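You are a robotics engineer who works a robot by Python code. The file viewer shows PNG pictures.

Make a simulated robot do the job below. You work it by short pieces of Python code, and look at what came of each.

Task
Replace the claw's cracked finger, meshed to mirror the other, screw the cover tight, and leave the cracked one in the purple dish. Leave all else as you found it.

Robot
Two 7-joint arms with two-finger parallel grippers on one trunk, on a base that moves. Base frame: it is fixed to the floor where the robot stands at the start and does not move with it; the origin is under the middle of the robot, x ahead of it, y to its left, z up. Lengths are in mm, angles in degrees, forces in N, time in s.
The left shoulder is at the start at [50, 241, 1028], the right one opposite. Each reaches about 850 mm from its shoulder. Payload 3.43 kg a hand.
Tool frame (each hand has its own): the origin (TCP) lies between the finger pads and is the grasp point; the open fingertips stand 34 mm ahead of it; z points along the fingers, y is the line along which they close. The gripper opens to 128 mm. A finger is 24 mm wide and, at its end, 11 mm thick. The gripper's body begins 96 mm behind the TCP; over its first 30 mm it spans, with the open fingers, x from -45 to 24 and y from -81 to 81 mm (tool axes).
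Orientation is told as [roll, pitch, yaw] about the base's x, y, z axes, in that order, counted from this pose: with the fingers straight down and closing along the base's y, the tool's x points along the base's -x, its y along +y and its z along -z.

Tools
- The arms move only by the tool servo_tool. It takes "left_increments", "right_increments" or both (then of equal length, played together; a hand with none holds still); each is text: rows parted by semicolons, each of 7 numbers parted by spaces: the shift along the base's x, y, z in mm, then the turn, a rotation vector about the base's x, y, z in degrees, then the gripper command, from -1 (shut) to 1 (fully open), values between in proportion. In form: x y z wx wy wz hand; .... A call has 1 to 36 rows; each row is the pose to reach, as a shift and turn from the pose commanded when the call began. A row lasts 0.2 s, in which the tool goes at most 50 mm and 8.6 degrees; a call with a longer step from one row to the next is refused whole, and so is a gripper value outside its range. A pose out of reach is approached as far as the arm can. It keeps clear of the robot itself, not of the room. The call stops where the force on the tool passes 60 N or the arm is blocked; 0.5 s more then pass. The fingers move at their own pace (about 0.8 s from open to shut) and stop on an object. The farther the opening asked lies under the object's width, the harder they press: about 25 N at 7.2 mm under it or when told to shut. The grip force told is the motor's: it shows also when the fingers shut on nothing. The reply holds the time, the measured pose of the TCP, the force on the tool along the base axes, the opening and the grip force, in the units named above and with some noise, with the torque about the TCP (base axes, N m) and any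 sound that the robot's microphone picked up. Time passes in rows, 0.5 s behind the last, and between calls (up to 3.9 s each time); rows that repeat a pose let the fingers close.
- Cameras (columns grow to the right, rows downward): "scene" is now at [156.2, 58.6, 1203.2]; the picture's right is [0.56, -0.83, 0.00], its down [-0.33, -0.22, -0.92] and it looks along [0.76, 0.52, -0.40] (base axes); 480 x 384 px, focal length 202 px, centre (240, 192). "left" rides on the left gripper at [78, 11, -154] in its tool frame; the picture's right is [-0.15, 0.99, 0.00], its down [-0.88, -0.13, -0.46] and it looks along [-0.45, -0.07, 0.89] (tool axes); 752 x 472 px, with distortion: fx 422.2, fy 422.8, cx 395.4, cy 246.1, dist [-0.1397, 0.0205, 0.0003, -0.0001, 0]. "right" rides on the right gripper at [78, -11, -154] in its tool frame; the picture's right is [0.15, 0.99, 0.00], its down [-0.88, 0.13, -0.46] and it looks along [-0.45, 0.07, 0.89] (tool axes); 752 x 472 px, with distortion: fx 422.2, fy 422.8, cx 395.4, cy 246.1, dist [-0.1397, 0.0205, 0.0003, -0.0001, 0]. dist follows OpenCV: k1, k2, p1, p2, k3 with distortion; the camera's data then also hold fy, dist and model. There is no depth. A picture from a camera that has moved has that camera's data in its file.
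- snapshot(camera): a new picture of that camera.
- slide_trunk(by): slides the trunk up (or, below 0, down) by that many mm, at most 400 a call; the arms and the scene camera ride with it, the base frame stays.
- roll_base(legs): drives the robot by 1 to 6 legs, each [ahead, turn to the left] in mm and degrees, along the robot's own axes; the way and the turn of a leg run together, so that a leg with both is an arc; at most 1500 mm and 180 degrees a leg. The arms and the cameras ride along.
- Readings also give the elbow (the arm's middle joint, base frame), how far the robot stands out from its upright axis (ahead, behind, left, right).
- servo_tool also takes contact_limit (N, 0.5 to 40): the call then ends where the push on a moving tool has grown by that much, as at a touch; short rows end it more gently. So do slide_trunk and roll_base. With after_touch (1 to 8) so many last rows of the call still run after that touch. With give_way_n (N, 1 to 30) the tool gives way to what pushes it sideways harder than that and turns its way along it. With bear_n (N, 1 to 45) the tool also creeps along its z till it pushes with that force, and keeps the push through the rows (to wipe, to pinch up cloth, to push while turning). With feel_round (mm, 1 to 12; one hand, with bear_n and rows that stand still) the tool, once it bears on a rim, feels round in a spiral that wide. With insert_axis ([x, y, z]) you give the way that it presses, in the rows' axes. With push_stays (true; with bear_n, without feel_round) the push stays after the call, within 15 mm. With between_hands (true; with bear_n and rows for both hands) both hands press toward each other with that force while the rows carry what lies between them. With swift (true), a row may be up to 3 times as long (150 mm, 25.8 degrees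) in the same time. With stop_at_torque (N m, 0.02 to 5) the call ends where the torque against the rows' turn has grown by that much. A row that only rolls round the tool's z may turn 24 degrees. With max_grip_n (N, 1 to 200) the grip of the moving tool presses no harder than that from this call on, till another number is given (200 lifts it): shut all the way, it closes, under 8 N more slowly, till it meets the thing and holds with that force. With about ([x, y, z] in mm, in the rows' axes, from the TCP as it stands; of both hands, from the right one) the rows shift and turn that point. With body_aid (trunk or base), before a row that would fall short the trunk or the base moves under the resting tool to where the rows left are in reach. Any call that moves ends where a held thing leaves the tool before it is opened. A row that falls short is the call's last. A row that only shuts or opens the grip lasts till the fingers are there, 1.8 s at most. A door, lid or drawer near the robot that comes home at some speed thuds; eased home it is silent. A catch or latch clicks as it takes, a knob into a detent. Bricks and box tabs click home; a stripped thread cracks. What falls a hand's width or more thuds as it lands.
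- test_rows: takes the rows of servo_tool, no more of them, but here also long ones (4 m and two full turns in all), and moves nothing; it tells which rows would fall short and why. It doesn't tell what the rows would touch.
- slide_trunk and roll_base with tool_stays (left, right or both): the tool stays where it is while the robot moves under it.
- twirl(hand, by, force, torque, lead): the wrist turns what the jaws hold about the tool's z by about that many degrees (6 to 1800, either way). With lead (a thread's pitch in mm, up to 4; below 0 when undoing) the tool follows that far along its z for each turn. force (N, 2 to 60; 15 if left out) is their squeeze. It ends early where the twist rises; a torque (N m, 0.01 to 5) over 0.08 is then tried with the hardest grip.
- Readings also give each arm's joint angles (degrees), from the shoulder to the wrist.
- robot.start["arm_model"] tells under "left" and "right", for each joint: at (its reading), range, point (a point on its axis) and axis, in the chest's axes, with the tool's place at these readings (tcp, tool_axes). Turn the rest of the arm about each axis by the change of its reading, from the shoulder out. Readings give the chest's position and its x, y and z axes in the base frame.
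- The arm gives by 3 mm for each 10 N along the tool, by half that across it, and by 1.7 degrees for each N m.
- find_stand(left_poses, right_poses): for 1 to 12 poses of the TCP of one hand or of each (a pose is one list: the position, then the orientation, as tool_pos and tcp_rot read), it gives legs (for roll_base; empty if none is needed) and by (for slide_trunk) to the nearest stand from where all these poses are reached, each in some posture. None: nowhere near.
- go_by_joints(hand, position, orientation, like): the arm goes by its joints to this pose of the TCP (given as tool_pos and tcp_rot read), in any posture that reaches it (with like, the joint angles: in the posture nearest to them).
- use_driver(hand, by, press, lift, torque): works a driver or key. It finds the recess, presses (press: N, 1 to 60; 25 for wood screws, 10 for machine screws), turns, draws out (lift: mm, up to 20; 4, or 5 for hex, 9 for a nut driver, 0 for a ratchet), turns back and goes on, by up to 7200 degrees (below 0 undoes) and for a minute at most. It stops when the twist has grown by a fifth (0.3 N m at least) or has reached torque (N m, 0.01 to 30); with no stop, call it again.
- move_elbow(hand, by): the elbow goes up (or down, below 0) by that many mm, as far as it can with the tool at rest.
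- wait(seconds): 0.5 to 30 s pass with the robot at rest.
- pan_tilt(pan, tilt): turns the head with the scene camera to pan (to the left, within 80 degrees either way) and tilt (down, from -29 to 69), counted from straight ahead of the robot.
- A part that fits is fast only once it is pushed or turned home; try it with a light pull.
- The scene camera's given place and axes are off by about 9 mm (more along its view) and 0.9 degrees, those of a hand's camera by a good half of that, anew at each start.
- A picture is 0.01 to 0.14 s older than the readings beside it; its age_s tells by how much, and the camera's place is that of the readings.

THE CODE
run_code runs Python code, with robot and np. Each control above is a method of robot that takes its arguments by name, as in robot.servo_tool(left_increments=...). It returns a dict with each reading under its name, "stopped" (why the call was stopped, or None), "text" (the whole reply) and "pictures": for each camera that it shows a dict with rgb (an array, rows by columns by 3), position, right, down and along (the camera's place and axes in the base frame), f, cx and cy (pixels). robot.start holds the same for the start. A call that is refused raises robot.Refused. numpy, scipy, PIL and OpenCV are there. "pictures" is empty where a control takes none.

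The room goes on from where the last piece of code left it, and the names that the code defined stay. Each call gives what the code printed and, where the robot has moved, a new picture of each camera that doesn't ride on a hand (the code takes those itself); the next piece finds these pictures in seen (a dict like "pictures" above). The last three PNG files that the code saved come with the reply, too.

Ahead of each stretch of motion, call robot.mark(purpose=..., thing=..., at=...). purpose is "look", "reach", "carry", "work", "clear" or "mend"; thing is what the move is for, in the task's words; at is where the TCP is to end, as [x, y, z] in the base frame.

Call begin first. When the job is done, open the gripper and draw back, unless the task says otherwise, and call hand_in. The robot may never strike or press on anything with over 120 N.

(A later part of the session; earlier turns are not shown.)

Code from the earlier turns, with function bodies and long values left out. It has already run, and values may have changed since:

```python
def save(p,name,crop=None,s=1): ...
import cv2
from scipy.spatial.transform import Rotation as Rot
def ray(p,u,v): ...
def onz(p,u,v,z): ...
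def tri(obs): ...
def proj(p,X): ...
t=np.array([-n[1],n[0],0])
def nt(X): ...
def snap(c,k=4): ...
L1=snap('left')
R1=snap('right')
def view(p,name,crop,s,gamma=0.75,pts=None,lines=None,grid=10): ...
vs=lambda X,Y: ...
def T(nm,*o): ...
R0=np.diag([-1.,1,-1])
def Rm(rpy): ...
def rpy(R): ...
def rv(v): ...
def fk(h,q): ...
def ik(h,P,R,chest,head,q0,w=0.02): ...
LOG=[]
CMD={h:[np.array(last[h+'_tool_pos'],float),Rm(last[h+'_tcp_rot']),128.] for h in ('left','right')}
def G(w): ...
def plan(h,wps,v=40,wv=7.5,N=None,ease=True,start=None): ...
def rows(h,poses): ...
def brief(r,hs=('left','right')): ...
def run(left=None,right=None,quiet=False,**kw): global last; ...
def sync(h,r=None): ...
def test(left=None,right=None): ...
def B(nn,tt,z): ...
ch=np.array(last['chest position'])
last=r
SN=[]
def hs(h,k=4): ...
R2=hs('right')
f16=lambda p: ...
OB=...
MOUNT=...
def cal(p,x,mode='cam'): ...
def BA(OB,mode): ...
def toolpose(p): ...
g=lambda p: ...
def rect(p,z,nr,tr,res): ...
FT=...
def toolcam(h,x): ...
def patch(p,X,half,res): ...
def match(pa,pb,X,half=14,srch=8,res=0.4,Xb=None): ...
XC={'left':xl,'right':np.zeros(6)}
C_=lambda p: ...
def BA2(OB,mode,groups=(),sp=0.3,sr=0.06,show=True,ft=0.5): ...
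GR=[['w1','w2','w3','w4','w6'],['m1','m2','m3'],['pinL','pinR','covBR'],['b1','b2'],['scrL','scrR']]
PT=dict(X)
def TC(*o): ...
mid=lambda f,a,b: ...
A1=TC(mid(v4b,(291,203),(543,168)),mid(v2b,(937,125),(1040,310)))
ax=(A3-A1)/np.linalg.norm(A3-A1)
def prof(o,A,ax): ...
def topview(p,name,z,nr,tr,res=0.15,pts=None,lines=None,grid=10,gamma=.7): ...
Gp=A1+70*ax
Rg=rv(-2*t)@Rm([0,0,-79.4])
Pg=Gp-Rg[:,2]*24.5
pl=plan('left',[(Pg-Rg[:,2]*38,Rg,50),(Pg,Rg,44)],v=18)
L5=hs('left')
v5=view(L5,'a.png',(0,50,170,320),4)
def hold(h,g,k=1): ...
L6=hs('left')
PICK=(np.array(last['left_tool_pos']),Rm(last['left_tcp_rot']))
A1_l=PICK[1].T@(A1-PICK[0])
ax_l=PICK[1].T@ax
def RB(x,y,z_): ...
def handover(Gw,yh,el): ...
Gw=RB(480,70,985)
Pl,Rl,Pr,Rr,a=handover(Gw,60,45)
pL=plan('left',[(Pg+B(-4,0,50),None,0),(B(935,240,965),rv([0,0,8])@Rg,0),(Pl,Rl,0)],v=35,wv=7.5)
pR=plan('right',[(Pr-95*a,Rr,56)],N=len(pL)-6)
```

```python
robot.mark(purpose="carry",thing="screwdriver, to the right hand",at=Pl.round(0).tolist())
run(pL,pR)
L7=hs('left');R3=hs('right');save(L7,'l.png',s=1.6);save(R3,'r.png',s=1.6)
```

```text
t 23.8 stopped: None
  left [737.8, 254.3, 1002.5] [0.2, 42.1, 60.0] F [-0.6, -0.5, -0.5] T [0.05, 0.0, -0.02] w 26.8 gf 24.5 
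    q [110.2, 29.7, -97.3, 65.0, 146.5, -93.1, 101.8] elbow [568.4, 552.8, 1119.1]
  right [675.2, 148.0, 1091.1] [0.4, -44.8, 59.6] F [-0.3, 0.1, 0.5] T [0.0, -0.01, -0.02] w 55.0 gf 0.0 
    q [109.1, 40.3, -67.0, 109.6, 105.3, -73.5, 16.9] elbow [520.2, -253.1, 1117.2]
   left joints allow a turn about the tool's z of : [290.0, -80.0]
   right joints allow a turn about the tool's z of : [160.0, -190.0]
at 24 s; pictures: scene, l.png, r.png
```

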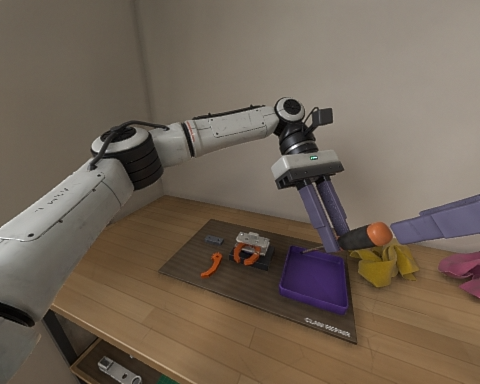

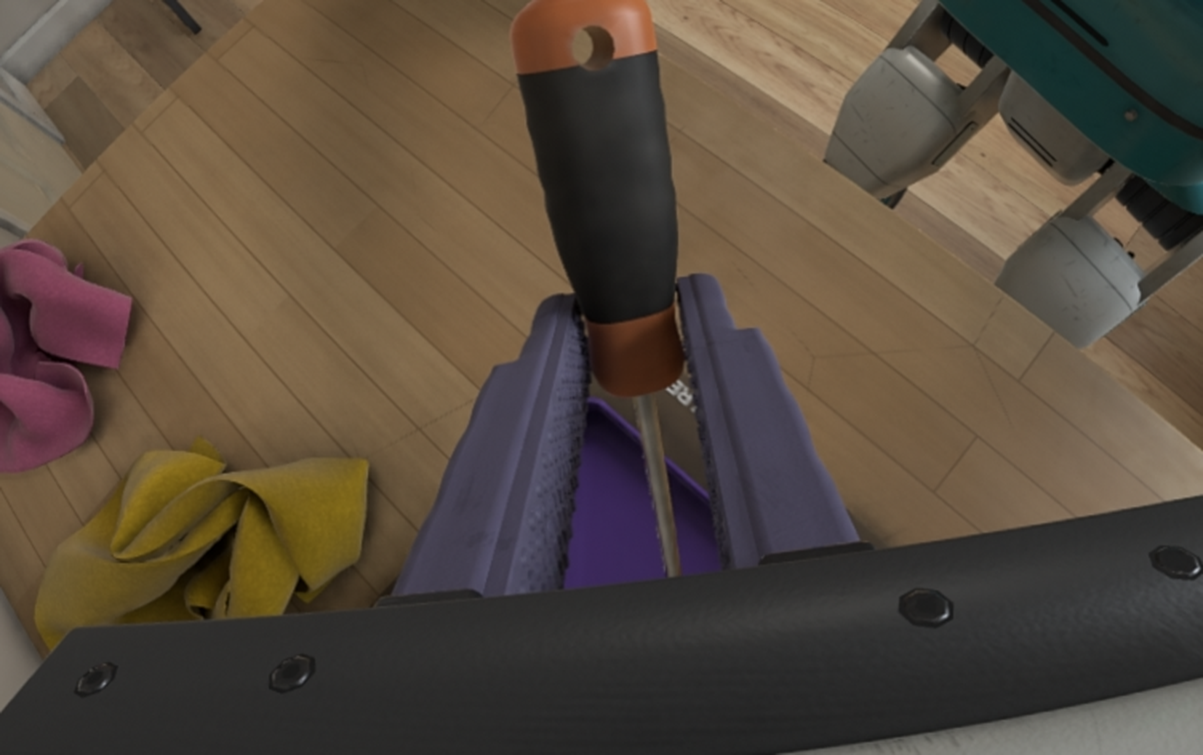

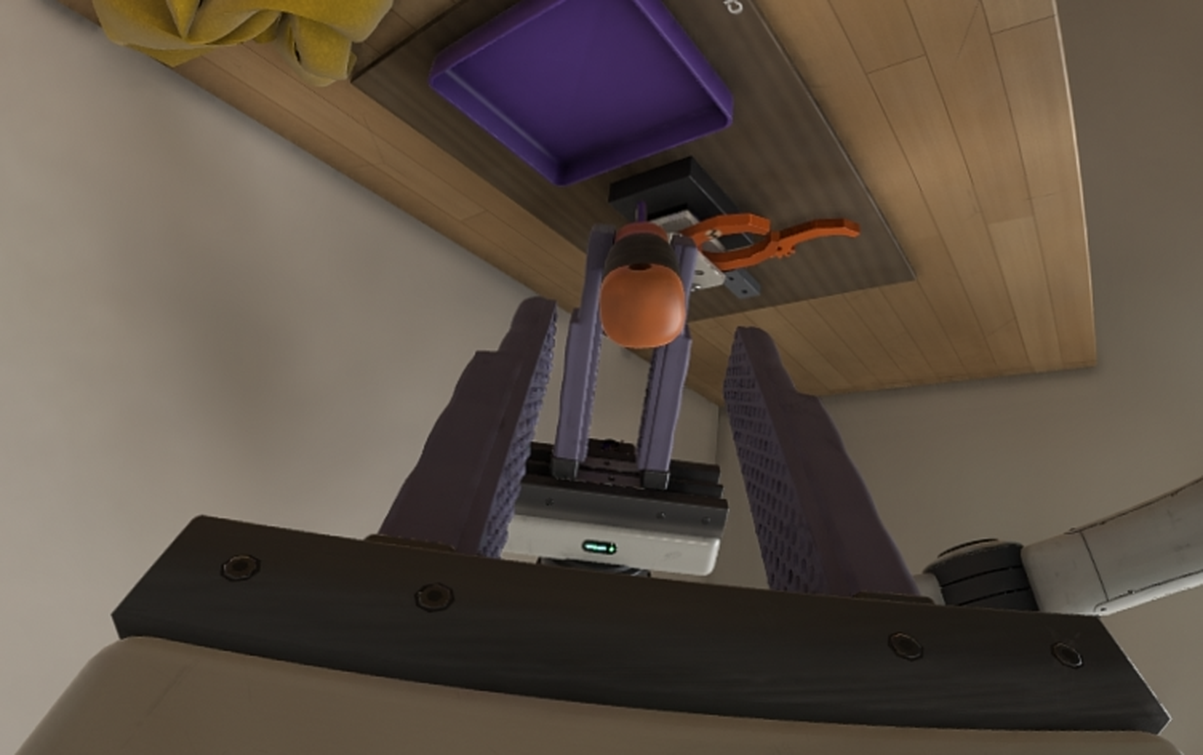

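```python
def pose(h,r=None):
    r=r or last;return np.array(r[h+'_tool_pos'],float),Rm(r[h+'_tcp_rot'])
pl_,Rl_=pose('left');pr_,Rr_=pose('right')
axis_pts=np.array([pl_+Rl_@(A1_l+s*ax_l) for s in(-17,0,61,86,172,186.5)])
print((axis_pts-pr_)@Rr_)
vr5=view(C_(R3),'a.png',(320,100,490,260),6,pts=list(axis_pts)+[PT[k] for k in('b1','b2','crack','pinL')])
print(cv2.phaseCorrelate(g(L6)[5:60,330:405],g(L7)[5:60,330:405]))
for k in('w1','w2','w4','m3'):
    p0,u,v=OB[k][0];X_=onz(C_(p0),u,v,PT[k][2]);Y,sc=match(C_(p0),C_(R3),X_);print(k,None if Y is None else nt(Y-X_),sc)
    if sc>.6:OB[k].append((R3,*proj(C_(R3),Y)[0]))
for k,p in(('w1',L7),('w2',L7),('w3',L7),('w4',L5)):
    p0,u,v=OB[k][0];X_=onz(C_(p0),u,v,PT[k][2]);Y,sc=match(C_(p0),C_(p),X_);print(k,None if Y is None else nt(Y-X_),sc)
    if sc>.6:OB[k].append((p,*proj(C_(p),Y)[0]))
```

```text
[[ -1.23  -1.38  64.35]
 [ -1.15  -1.42  81.34]
 [ -0.88  -1.56 142.34]
 [ -0.77  -1.62 167.34]
 [ -0.38  -1.82 253.34]
 [ -0.32  -1.86 267.84]]
((1.074503714680354, -0.7217741782171103), 0.24419167052374946)
w1 [-1.36  1.86  0.  ] 0.9464765191078186
w2 [-1.6   1.79  0.  ] 0.9446675777435303
w4 [-0.75  2.35  0.  ] 0.5453892350196838
m3 [-1.47 -1.74  0.  ] 0.562714159488678
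w1 [-1.33 -1.62  0.  ] 0.9703162312507629
w2 [-1.56 -1.59  0.  ] 0.9638943672180176
w3 [-1.6  -1.85  0.  ] 0.8965356945991516
w4 [ 0.4 -5.9  0. ] 0.5673986673355103
at 24 s; pictures: a.png
```

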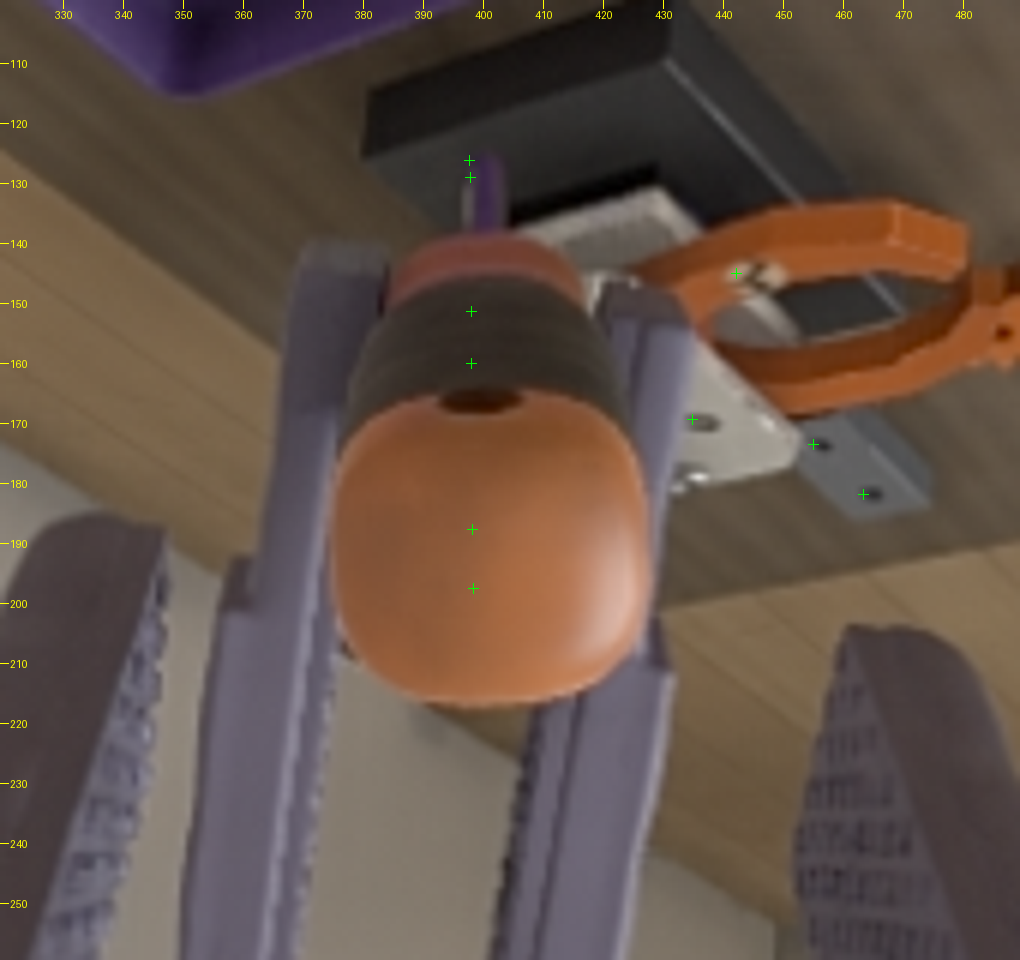

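```python
for p in (L5,L6,L7,R3):
    a_,b_=toolpose(p);print(a_,rpy(b_),p['tp'],p['tr'])
print(CMD['left'][0],rpy(CMD['left'][1]),CMD['right'][0],rpy(CMD['right'][1]))
def settle(s=0.5,hs_=()):
    global last
    last=robot.wait(seconds=s);LOG.append(last)
    if hs_:brief(last,hs_)
settle(0.5,('left','right'))
L7b=hs('left');R3b=hs('right')
for p in (L7b,R3b):
    a_,b_=toolpose(p);print(a_,rpy(b_),p['tp'],p['tr'])
def shift(pa,pb,box,s=8):
    x0,y0,x1,y1=box;A=g(pa)[y0:y1,x0:x1];Bm=g(pb)[y0-s:y1+s,x0-s:x1+s]
    m=cv2.matchTemplate(Bm,A,cv2.TM_CCOEFF_NORMED);_,sc,_,(x,y)=cv2.minMaxLoc(m)
    if not(0<x<2*s and 0<y<2*s):return None
    dx=.5*(m[y,x-1]-m[y,x+1])/(m[y,x-1]-2*m[y,x]+m[y,x+1]);dy=.5*(m[y-1,x]-m[y+1,x])/(m[y-1,x]-2*m[y,x]+m[y+1,x])
    return np.array([x+dx-s,y+dy-s,sc])
print(shift(R3,R3b,(440,100,560,190)),shift(R3,R3b,(365,160,435,225)),shift(L7,L7b,(30,260,240,380)),shift(L6,L7b,(330,10,405,60)),shift(L5,L6,(330,10,405,60)),shift(L5,L6,(20,50,150,300)))
```

```text
[906.2  422.16 843.88] [  1.97  -0.21 -79.37] [907.3 423.2 844.8] [  2.   -0.3 -79.5]
[906.44 421.55 844.48] [  1.85  -0.19 -79.33] [907.7 423.3 845.1] [  2.   -0.3 -79.5]
[ 735.82  254.9  1001.45] [ 0.4  41.92 60.17] [ 737.8  254.3 1002.5] [ 0.2 42.1 60. ]
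[ 675.65  147.63 1090.94] [  0.39 -44.94  59.47] [ 675.2  148.  1091.1] [  0.4 -44.8  59.6]
[ 736.95  254.82 1003.25] [-0.   41.94 60.  ] [ 675.78  148.28 1091.77] [  0. -45.  60.]
t 24.3 stopped: None
  left [736.2, 255.6, 1001.3] [0.4, 42.0, 60.0] F [0.2, -0.1, -1.3] T [0.01, 0.0, -0.01] w 26.8 gf 25.0 
    q [110.2, 29.7, -97.3, 65.0, 146.5, -93.1, 101.7] elbow [568.4, 552.8, 1119.1]
  right [675.1, 148.2, 1091.1] [0.3, -44.9, 59.6] F [-0.4, 0.7, -0.2] T [-0.02, -0.01, -0.01] w 55.0 gf 0.1 
    q [109.1, 40.3, -67.0, 109.6, 105.3, -73.5, 16.9] elbow [520.2, -253.1, 1117.2]
   left_mean force : [-0.05, -0.2, -0.63]
   right_mean force : [0.21, 0.04, -0.1]
[ 735.74  254.16 1000.24] [ 0.27 42.02 59.98] [ 736.2  255.6 1001.3] [ 0.4 42.  60. ]
[ 675.64  147.84 1090.94] [  0.37 -44.94  59.5 ] [ 675.1  148.2 1091.1] [  0.3 -44.9  59.6]
[ 0.03 -0.06  1.  ] [ 0.18 -0.77  0.99] [-0.15  0.19  1.  ] None [-1.8   2.72  1.  ] [0.85 1.58 0.98]
at 24 s; pictures: scene
```

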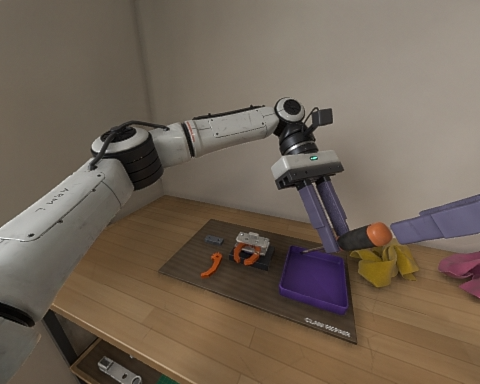

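```python
for i in range(5):
    settle();pL_=hs('left',2);pR_=hs('right',2)
    print(last['clock'],pL_['tp'],pL_['tr'],toolpose(pL_)[0],rpy(toolpose(pL_)[1]),'|',pR_['tp'],pR_['tr'],toolpose(pR_)[0],last['chest position'])
    pa,Ra=pose('left');pb,Rb=toolpose(pL_)
    print('   seen: Rbg',shift(R3b,pR_,(440,100,560,190))[:2],'butt',shift(R3b,pR_,(372,162,430,220))[:2],'Lbg',shift(L7b,pL_,(30,260,240,380))[:2],'pred tool',proj(C_(R3b),pa+Ra@A1_l)[0],'pred cam',proj(C_(R3b),pb+Rb@A1_l)[0])
```

```text
24.8 [ 736.3  255.6 1001.3] [ 0.4 42.  60. ] [ 735.76  254.26 1000.24] [ 0.26 42.01 59.97] | [ 675.1  148.2 1091.1] [  0.3 -44.9  59.6] [ 675.63  147.84 1090.93] [247.7, 183.1, 1026.6]
   seen: Rbg [-0.01  0.01] butt [0.01 0.08] Lbg [ 0.03 -0.04] pred tool [401.72 186.09] pred cam [401.78 183.46]
25.3 [ 736.3  255.6 1001.4] [ 0.4 42.  60. ] [ 735.77  254.16 1000.23] [ 0.26 42.01 59.97] | [ 675.1  148.1 1091.1] [  0.3 -44.9  59.6] [ 675.64  147.83 1090.93] [247.7, 183.1, 1026.6]
   seen: Rbg [0.   0.01] butt [0.03 0.15] Lbg [0.08 0.  ] pred tool [401.71 186.24] pred cam [401.72 183.39]
25.8 [ 736.3  255.6 1001.4] [ 0.4 42.  60. ] [ 735.77  254.16 1000.23] [ 0.26 42.01 59.96] | [ 675.2  148.1 1091.1] [  0.3 -44.9  59.6] [ 675.64  147.83 1090.93] [247.7, 183.1, 1026.6]
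   seen: Rbg [0.02 0.02] butt [0.05 0.15] Lbg [0.1  0.03] pred tool [401.71 186.24] pred cam [401.73 183.39]
26.3 [ 736.3  255.6 1001.3] [ 0.4 42.  60. ] [ 735.76  254.16 1000.24] [ 0.26 42.01 59.96] | [ 675.2  148.1 1091.1] [  0.3 -44.9  59.6] [ 675.64  147.83 1090.93] [247.7, 183.1, 1026.6]
   seen: Rbg [0.02 0.02] butt [0.06 0.13] Lbg [0.08 0.03] pred tool [401.72 186.09] pred cam [401.74 183.39]
26.8 [ 736.3  255.6 1001.3] [ 0.4 42.  60. ] [ 735.76  254.16 1000.24] [ 0.26 42.01 59.96] | [ 675.2  148.1 1091.1] [  0.3 -44.9  59.6] [ 675.64  147.83 1090.93] [247.7, 183.1, 1026.6]
   seen: Rbg [0.02 0.01] butt [0.05 0.13] Lbg [0.08 0.02] pred tool [401.72 186.09] pred cam [401.74 183.39]
at 27 s; pictures: scene
```

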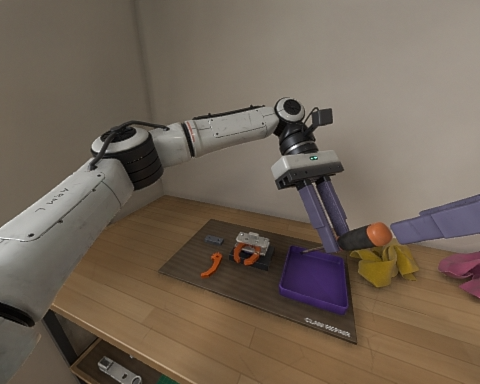

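```python
MOUNT['left'][0][2]=-153.6;MOUNT['right'][0][2]=-153.6
def avgpose(p):
    if 'tp0' not in p:p['tp0'],p['tr0']=p['tp'],p['tr']
    a_,b_=toolpose(p);p['tp']=(p['tp0']+a_)/2;p['tr']=rpy(Rot.from_matrix([Rm(p['tr0']),b_]).mean().as_matrix())
for p in SN+[L1,R1]:avgpose(p)
def hs(h,k=4):
    p=snap(h,k);p['h']=h;p['tp']=np.array(last[h+'_tool_pos']);p['tr']=np.array(last[h+'_tcp_rot']);p['w']=last[h+'_grip_width'];p['cmd']=(CMD[h][0].copy(),CMD[h][1].copy());avgpose(p);SN.append(p);return p
for k,q in(('b1',(822,445)),('b2',(873,494)),('pinL',(703,423))):OB[k].append((R3,*vr5(*q)[1:]))
for k,q in(('scrL',(103,187)),('scrR',(452,950)),('pinL',(99,442)),('covBR',(606,994)),('ribBL',(212,468))):OB[k].append(v5(*q))
FT['right']+=[(55.,-1,1,*vr5(167,528)[1:]),(55.,1,1,*vr5(843,626)[1:])]
z,PT,vw,cm=BA2(OB,'tool',GR,sp=0.4,sr=0.06);XC['left']=z[:6];XC['right']=z[6:12]
for k in('pinL','pinR','scrL','scrR','b1','b2','spare','m1','w1'):print(k,nt(PT[k]))
pl_,Rl_=L7b['tp'],Rm(L7b['tr']);pr_,Rr_=R3b['tp'],Rm(R3b['tr'])
def sect(s,r,A,a,e1):
    e1=e1-(e1@a)*a;e1/=np.linalg.norm(e1);e2=np.cross(a,e1);th=np.linspace(0,2*np.pi,49);rr=r/(abs(np.cos(th))**2.6+abs(np.sin(th))**2.6)**(1/2.6)
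    return A+s*a+np.outer(rr*np.cos(th),e1)+np.outer(rr*np.sin(th),e2)
Aw,aw=pl_+Rl_@A1_l,Rl_@ax_l
print((np.array([Aw+s*aw for s in(0,186)])-pr_)@Rr_)
lns=[sect(s,r_,Aw,aw,Rl_[:,1].copy()) for s,r_ in((-9,16.1),(0,16.5),(61,12.7),(76,13.5),(172,2.6))]
view(C_(R3b),'a.png',(350,110,450,230),8,lines=lns);view(C_(L7b),'b.png',(290,0,480,370),3,lines=lns)
```

```text
tool cost 42.5 rms 0.2576769670812612 ft 0.32933489387806525
[  0.69   5.56   9.79   0.21  -0.13   0.36  -1.56   0.03 -10.95   0.15  -0.39  -0.13   1.43  -0.2 ]
[0.29 0.29 0.6  0.08 0.07 0.06 0.36 0.42 0.67 0.11 0.08 0.07 0.32 0.08]
[[ 0.11  0.36  0.01  0.03 -0.02  0.05]
 [-0.57 -0.24 -0.33  0.01  0.02 -0.02]
 [ 0.01 -0.03 -0.14 -0.01  0.05 -0.04]
 [ 0.09 -0.13  0.19 -0.01  0.    0.02]
 [ 0.01 -0.12  0.03  0.   -0.   -0.02]
 [ 0.19 -0.3   0.26  0.01  0.02  0.04]
 [-0.14  0.08  0.04  0.01  0.01  0.03]
 [ 0.22  0.44 -0.07  0.03 -0.02 -0.02]]
pinL [857.95 300.58 868.93]
pinR [857.73 270.62 869.04]
scrL [871.88 318.57 872.78]
scrR [871.86 252.22 872.78]
b1 [882.96 400.43 819.16]
b2 [883.24 430.64 819.19]
spare [819.   370.44 817.26]
m1 [732.76 114.01 807.99]
w1 [681.68 218.54 799.65]
[[  0.47   0.78  82.39]
 [  1.4    0.68 268.38]]
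at 27 s; pictures: a.png, b.png
```

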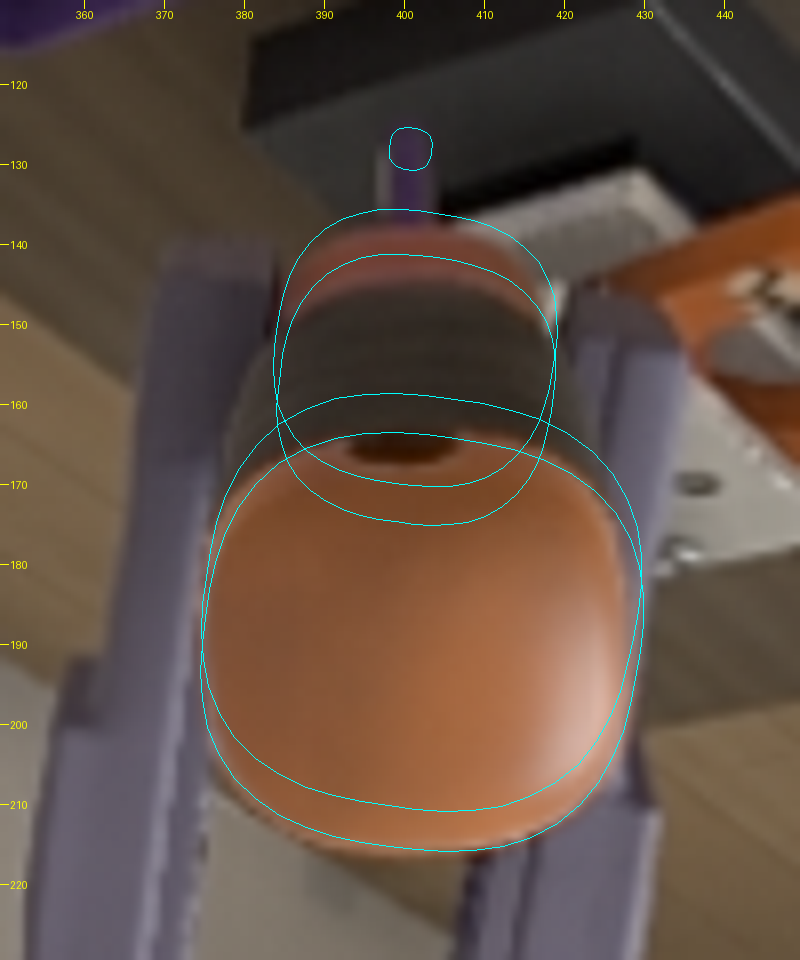

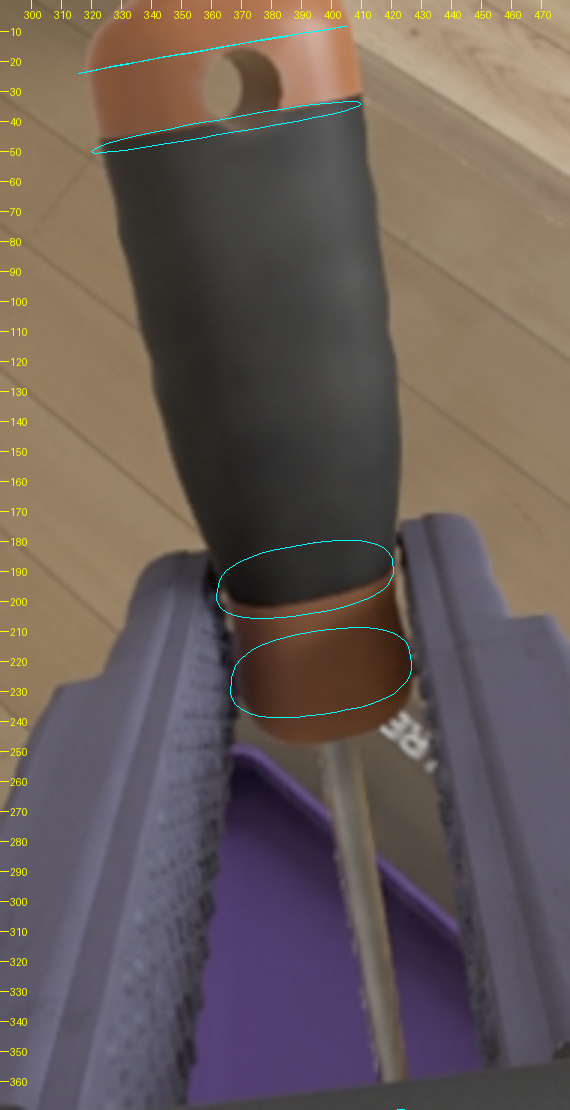

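```python
Pr2=CMD['right'][0]+Rr_@np.array([0.1,0.3,95.5])
robot.mark(purpose="reach",thing="screwdriver handle",at=Pr2.round(0).tolist())
run(right=plan('right',[(Pr2,None,42)],v=22))
R4=hs('right');L8=hs('left')
lns=[sect(s,r_,R4['tp']-14*Rm(R4['tr'])[:,2],Rm(R4['tr'])[:,2],Rm(R4['tr'])[:,1].copy()) for s,r_ in((-9,16.1),(0,16.5),(61,12.7),(76,13.5),(172,2.6))]
vr6=view(C_(R4),'a.png',(310,110,490,340),5,lines=lns);view(C_(L8),'b.png',(240,0,530,370),3,lines=lns)
```

```text
t 28.7 stopped: None
  right [709.5, 206.0, 1022.7] [0.2, -44.7, 59.7] F [-0.4, -0.8, 0.6] T [0.03, 0.0, -0.04] w 42.1 gf 0.1 
    q [103.3, 32.1, -74.7, 108.1, 93.7, -64.8, 20.3] elbow [554.8, -211.0, 1094.3]
   right joints allow a turn about the tool's z of : [150.0, -190.0]
at 29 s; pictures: scene, a.png, b.png
```

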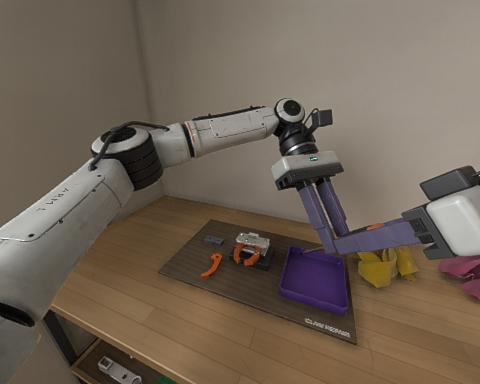

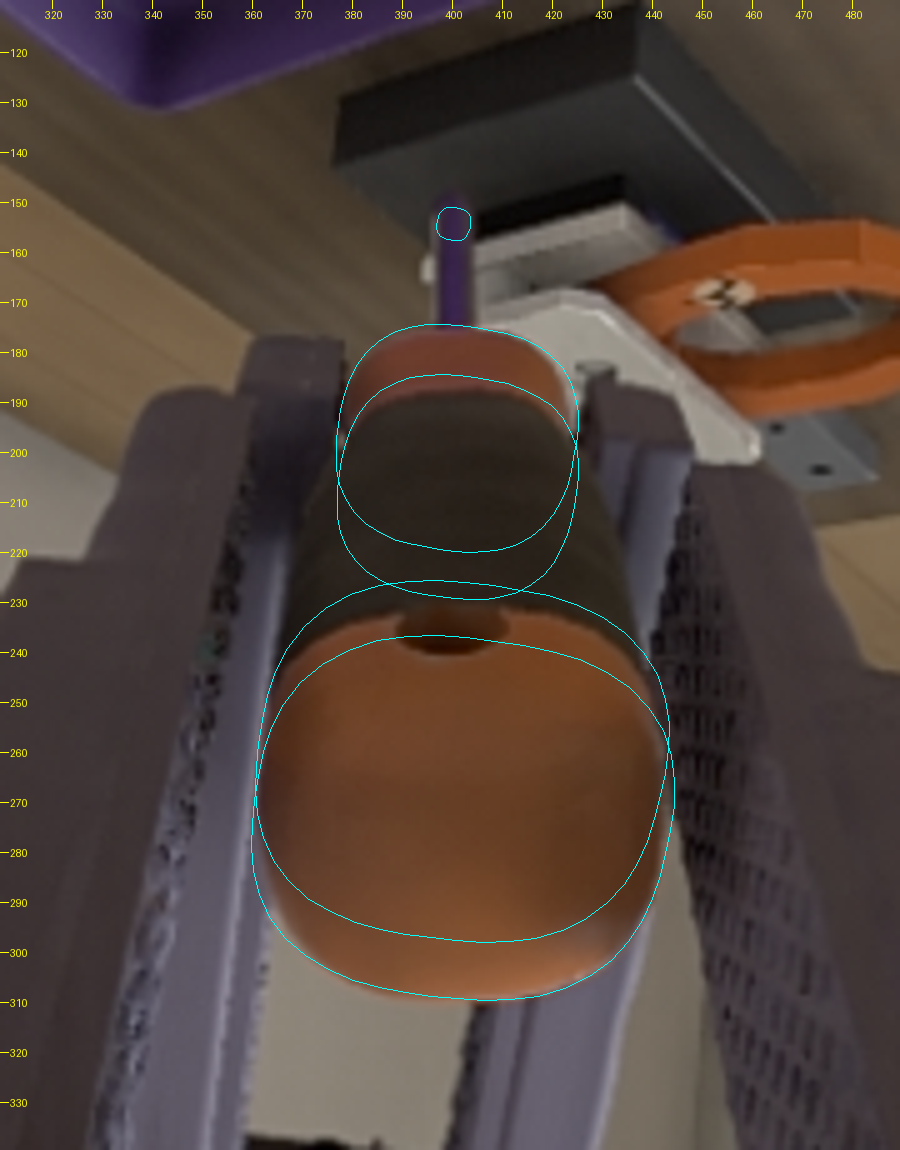

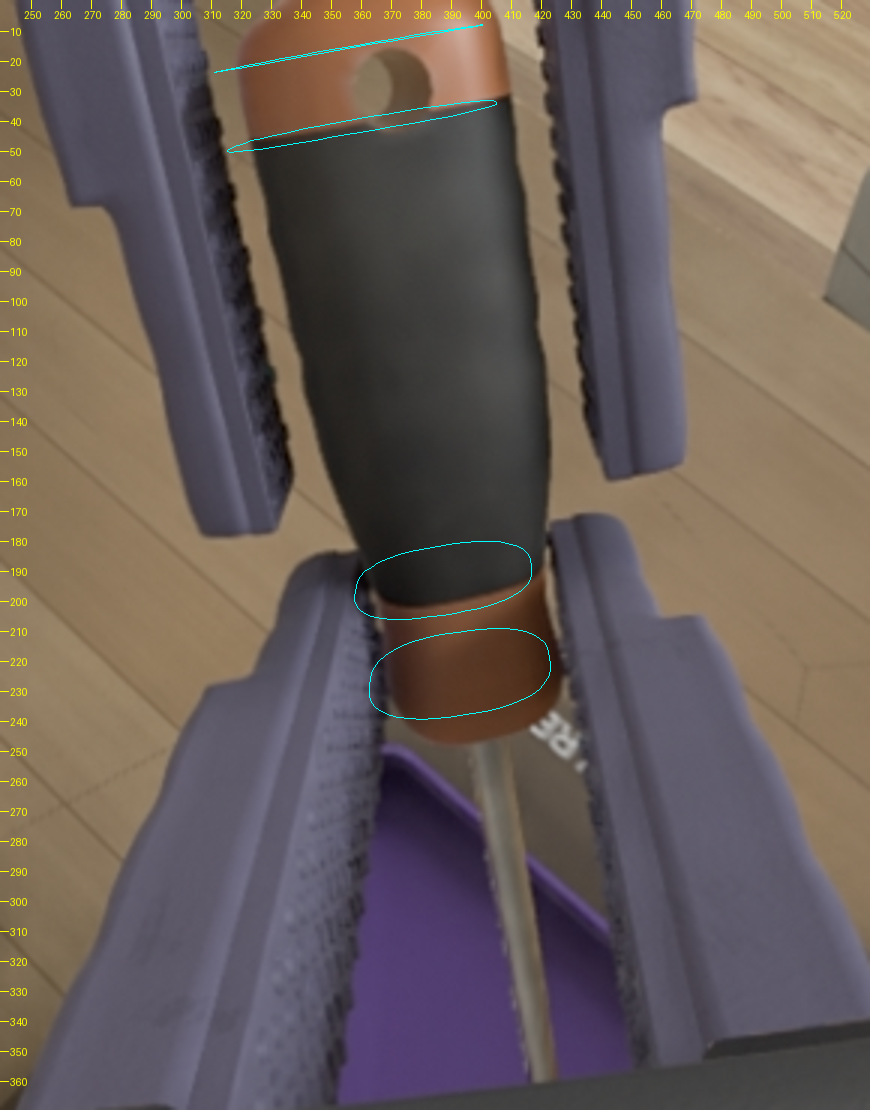

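```python
run(right=[(CMD['right'][0]+Rr_@np.array([-0.4,0.1,0]),CMD['right'][1],0)],max_grip_n=200)
print(last['left_ft_force'],last['left_wrist_torque'])
R5=hs('right');print(shift(R4,R5,(375,170,428,300)))
HO={'left':(CMD['left'][0].copy(),CMD['left'][1].copy()),'right':(CMD['right'][0].copy(),CMD['right'][1].copy())}
zd=872.8+172+6
for tz in (0,100):
  print(robot.find_stand(left_poses=[list(PT['scrR'][:2])+[905,0,0,11],list(PT['scrR'][:2])+[940,0,0,11],list(PT['b2'][:2])+[860,0,0,11],list(B(800,170,850))+[0,0,11]],right_poses=[list(PT['scrL'][:2])+[zd,0,0,50],list(PT['scrL'][:2])+[zd+tz*.4,0,0,50]])['text'])
```

```text
t 29.8 stopped: None
  right [709.7, 206.2, 1022.5] [0.2, -44.7, 59.7] F [-1.2, 0.1, 0.5] T [0.01, 0.0, 0.02] w 32.7 gf 24.6 
    q [103.2, 32.0, -74.7, 108.1, 93.7, -64.7, 20.3] elbow [550.9, -213.1, 1094.5]
   right joints allow a turn about the tool's z of : [150.0, -190.0]
[0.6, -0.4, -1.5] [-0.02, -0.01, 0.03]
[-0.02  0.03  0.98]
legs: None
by: None
legs: None
by: None
at 30 s; pictures: scene
```

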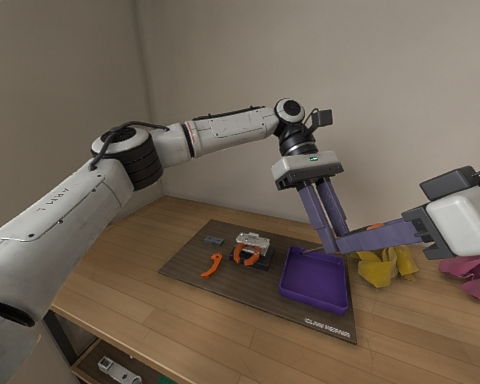

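```python
pc,Rc,_=CMD['left']
robot.mark(purpose="clear",thing="screwdriver",at=(pc-Rc[:,2]*60).round(0).tolist())
run([(pc,Rc,50)]*3+plan('left',[(pc-Rc[:,2]*60,None,60)],v=25,start=(pc,Rc,50)))
R6=hs('right');print(shift(R5,R6,(375,170,428,300)))
for d,turn in((40,27),(45,27),(45,28),(50,28)):
    h=-1.4+turn;c=np.array([247.7,183,1157])+d*rv([0,0,-1.4+turn/2])@[1,0,0];print(d,turn,nt(c))
    sh={s:c+rv([0,0,h])@[50,k*241,0] for s,k in(('l',1),('r',-1))}
    print([(nm,round(np.linalg.norm(np.r_[P_[:2],zz+236]-sh[s]))) for nm,s,P_,zz in(('R scrL','r',PT['scrL'],1075),('R scrR','r',PT['scrR'],1075),('R b1','r',PT['b1'],1005),('L scrR','l',PT['scrR'],910),('L b1','l',PT['b1'],855),('L dish','l',B(800,150,0),850))])
```

```text
t 32.2 stopped: None
  left [758.0, 290.2, 1046.5] [-0.1, 41.7, 59.9] F [-0.1, -0.4, -0.3] T [0.01, -0.01, -0.05] w 59.7 gf 0.1 
    q [112.5, 26.7, -95.5, 51.2, 146.1, -104.1, 98.5] elbow [572.5, 539.1, 1135.6]
   left joints allow a turn about the tool's z of : [280.0, -80.0]
[-0.22  0.23  0.9 ]
40 27 [ 318.06  133.14 1157.  ]
[('R scrL', 622), ('R scrR', 580), ('R b1', 673), ('L scrR', 580), ('L b1', 581), ('L dish', 549)]
45 27 [ 323.06  133.24 1157.  ]
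[('R scrL', 618), ('R scrR', 576), ('R b1', 669), ('L scrR', 575), ('L b1', 576), ('L dish', 545)]
45 28 [ 323.05  133.63 1157.  ]
[('R scrL', 614), ('R scrR', 572), ('R b1', 665), ('L scrR', 580), ('L b1', 581), ('L dish', 549)]
50 28 [ 328.05  133.77 1157.  ]
[('R scrL', 610), ('R scrR', 568), ('R b1', 662), ('L scrR', 575), ('L b1', 576), ('L dish', 544)]
at 32 s; pictures: scene
```

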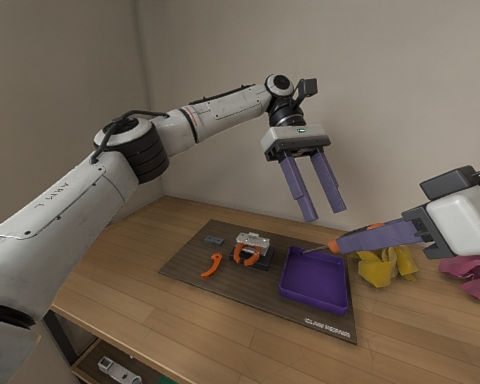

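```python
L9=hs('left')
robot.mark(purpose="carry",thing="screwdriver, to the cover's screws",at=[float(PT['scrR'][0].round()),float(PT['scrR'][1].round()),1051])
c0=np.array(last['chest position'])
last=robot.slide_trunk(by=160);LOG.append(last);brief(last);print(last['chest position'],last['stands out'],last['trunk travel left (down, up)'])
sync('left');sync('right')
L10=hs('left');save(L9,'a.png',s=1.4);save(L10,'b.png',s=1.4)
```

```text
t 34.7 stopped: None
  left [756.8, 290.4, 1206.4] [-0.1, 41.7, 59.9] F [0.3, 0.3, -0.6] T [0.03, -0.02, -0.02] w 59.7 gf 0.0 
    q [113.0, 26.8, -96.7, 51.5, 147.0, -103.8, 98.2] elbow [569.1, 539.4, 1296.1]
  right [709.7, 206.5, 1183.3] [0.2, -44.7, 59.7] F [0.2, -0.5, -1.4] T [-0.01, 0.02, 0.03] w 32.7 gf 24.7 
    q [103.7, 32.1, -75.2, 108.0, 94.1, -64.4, 20.2] elbow [551.1, -212.8, 1257.1]
[248.4, 183.3, 1186.9] [637.0, 280.0, 426.0, 453.0] [-359.0, 42.0]
at 35 s; pictures: scene, a.png, b.png
```

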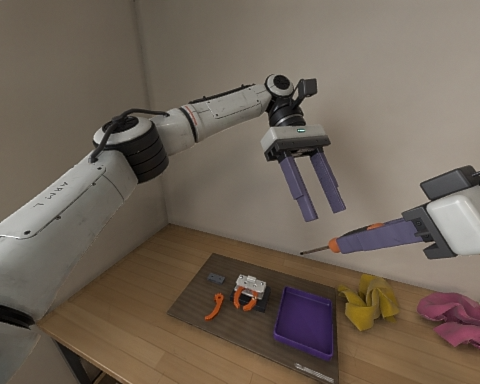

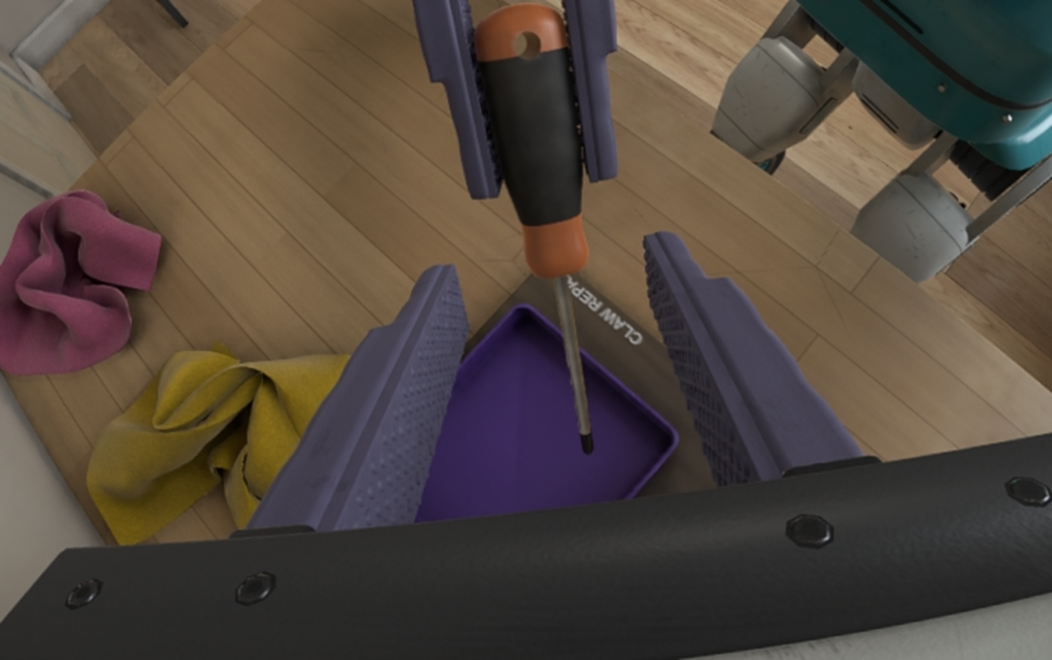

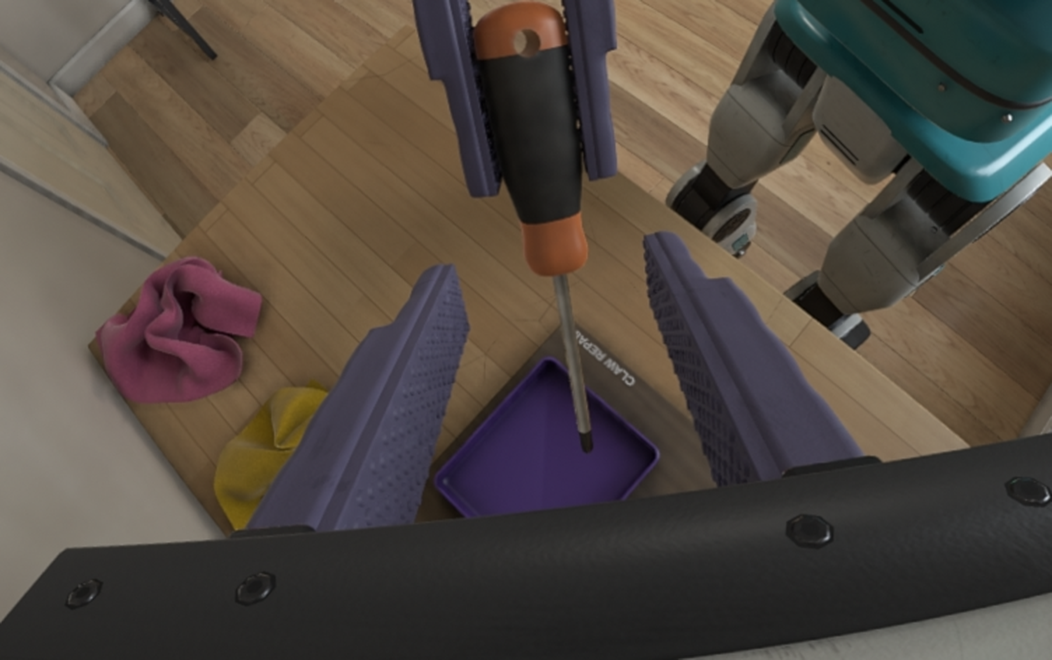

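```python
Cb=rv([0,0,-1.4]);ob=np.array([247.7,183,0])
def ony(p,u,v,y):
    o,d=ray(C_(p),u,v);o=Cb.T@(o-ob);d=Cb.T@d;return o+d*(y-o[1])/d[1]
print('knee centre before',ony(L1,149,44,-83),'now',ony(L10,736/1.4,221/1.4,-83))
print('knee outer front',ony(L10,668/1.4,200/1.4,-183),'thigh',ony(L10,712/1.4,125/1.4,-200),ony(L10,880/1.4,310/1.4,195))
print('edge',nt(onz(C_(L10),900/1.4,388/1.4,799.5)),nt(onz(C_(L10),640/1.4,188/1.4,799.5)),nt(onz(C_(R2),500,31,799.5)))
print('belly',ony(L10,942/1.4,88/1.4,0))
view(L10,'a.png',(440,0,752,280),4,gamma=.6,grid=20)
```

```text
knee centre before [138.61 -83.   350.23] now [ 68.1  -83.   403.39]
knee outer front [ 142.05 -183.    415.4 ] thigh [  50.22 -200.    538.7 ] [-159.18  195.    162.33]
edge [564.7  324.48 799.5 ] [565.14  -2.84 799.5 ] [565.34 210.61 799.5 ]
belly [-199.92    0.    653.09]
at 35 s; pictures: a.png
```

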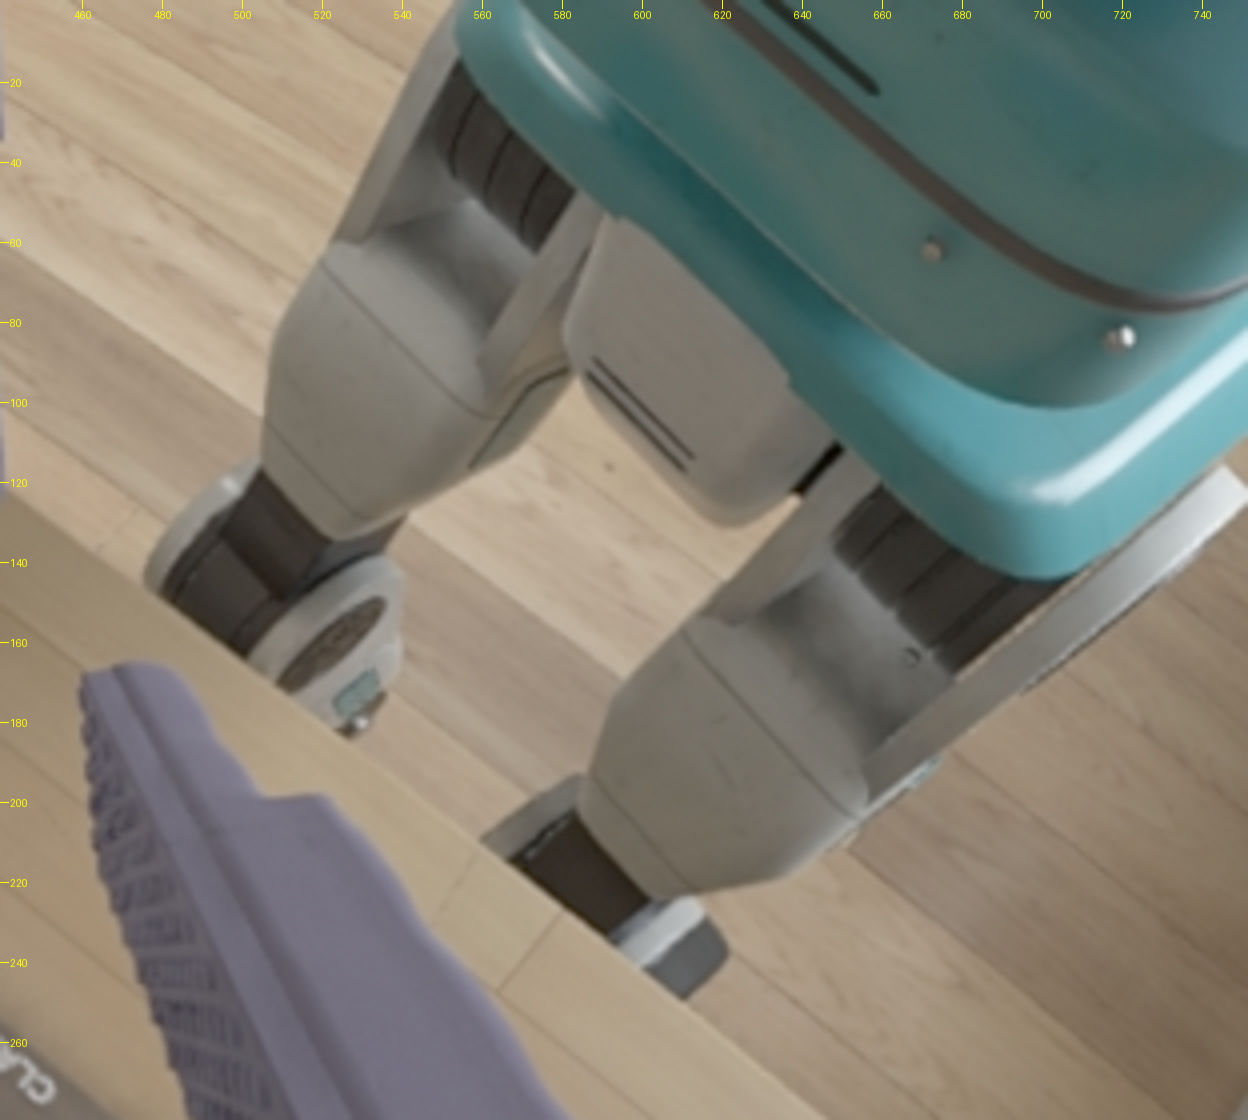

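```python
last=robot.roll_base(legs=[[60,31]]);LOG.append(last);brief(last);print(last['chest position'],nt(np.array(last['chest position'])),last['robot x, y, heading'],last['chest axes'])
sync('left');sync('right')
R7=hs('right');view(C_(R7),'b.png',(0,0,752,472),1.6,pts=[PT[k] for k in PT],grid=0)
```

```text
t 38.0 stopped: stopped in leg 1: the robot was blocked (the scanner: something stands in the base's way); the commanded pose is now the measured one
  left [755.8, 336.9, 1207.1] [0.0, 41.7, 65.2] F [0.1, -0.4, -0.1] T [-0.01, -0.01, -0.02] w 59.7 gf 0.0 
    q [113.1, 26.7, -96.7, 51.4, 147.0, -103.8, 98.2] elbow [548.2, 569.2, 1298.1]
  right [714.4, 249.1, 1183.1] [0.1, -44.6, 65.0] F [-0.9, 0.0, -1.2] T [-0.02, 0.05, 0.03] w 32.7 gf 25.2 
    q [103.8, 32.1, -75.2, 108.0, 94.1, -64.5, 20.2] elbow [595.0, -184.7, 1260.7]
   stops so far : 1
   stopped in leg 1 : the robot was blocked (the scanner: something stands in the base's way); the commanded pose is now the measured one
[258.1, 184.0, 1188.5] [ 288.47  131.37 1188.5 ] [257.4, 184.1, 3.9] [[0.9977, 0.0676, -0.0001], [-0.0676, 0.9977, 0.0], [0.0001, 0.0, 1.0]]
at 38 s; pictures: scene, b.png
```

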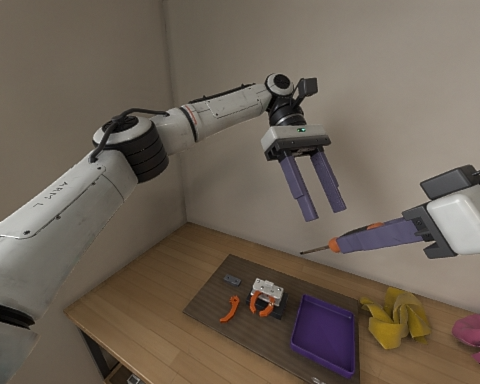

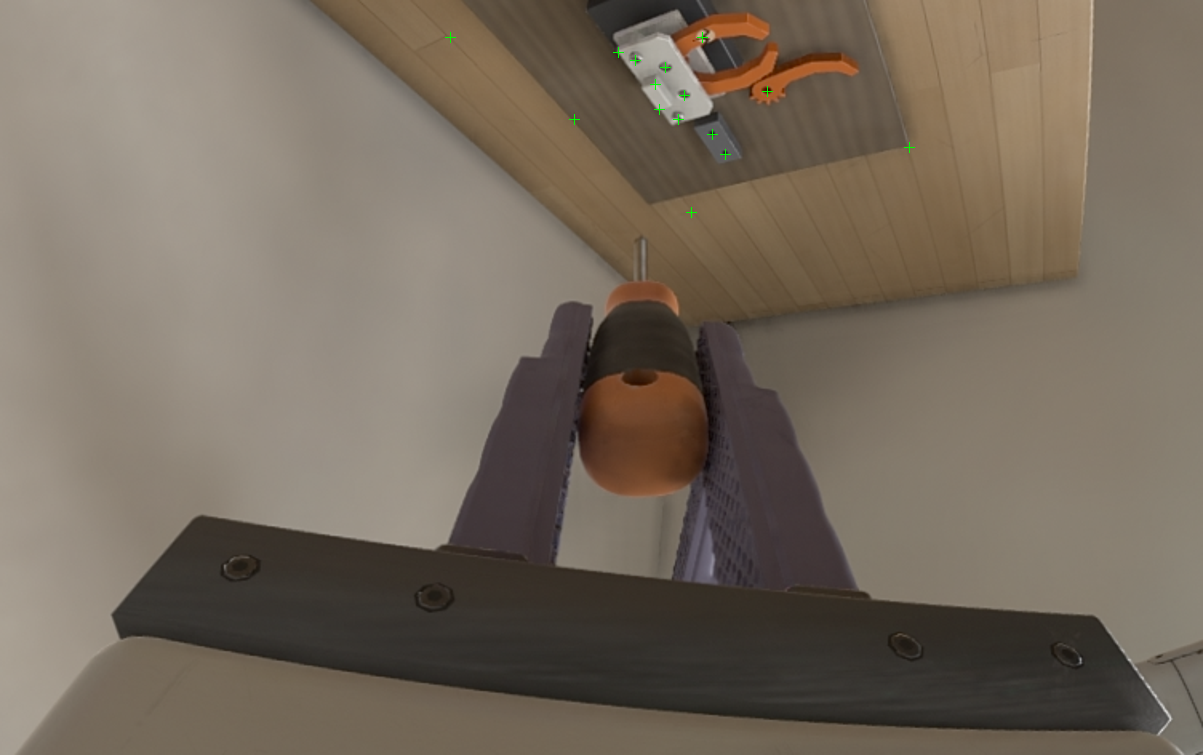

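```python
last=robot.roll_base(legs=[[0,41]]);LOG.append(last);brief(last);print(last['chest position'],nt(np.array(last['chest position'])),last['robot x, y, heading'],last['chest axes'])
sync('left');sync('right')
vt=view(C_(R7),'a.png',(370,130,430,200),12);vt2=view(C_(L10),'b.png',(380,180,450,335),6)
```

```text
t 40.6 stopped: None
  left [524.2, 629.8, 1206.7] [-0.1, 41.7, 107.2] F [-0.5, -0.2, -0.2] T [-0.03, 0.04, 0.02] w 59.7 gf 0.1 
    q [113.0, 26.7, -96.6, 51.4, 147.0, -103.8, 98.3] elbow [215.9, 660.4, 1297.6]
  right [553.2, 539.0, 1183.4] [0.2, -44.7, 107.0] F [0.9, -0.6, -1.3] T [-0.03, 0.02, 0.02] w 32.7 gf 25.1 
    q [103.7, 32.1, -75.1, 108.0, 94.2, -64.5, 20.2] elbow [755.5, 137.8, 1256.8]
   stops so far : 1
[258.0, 184.2, 1188.5] [ 288.41  131.59 1188.5 ] [261.5, 185.2, 46.0] [[0.6963, 0.7178, 0.0], [-0.7178, 0.6963, -0.0002], [-0.0001, 0.0002, 1.0]]
at 41 s; pictures: scene, a.png, b.png
```

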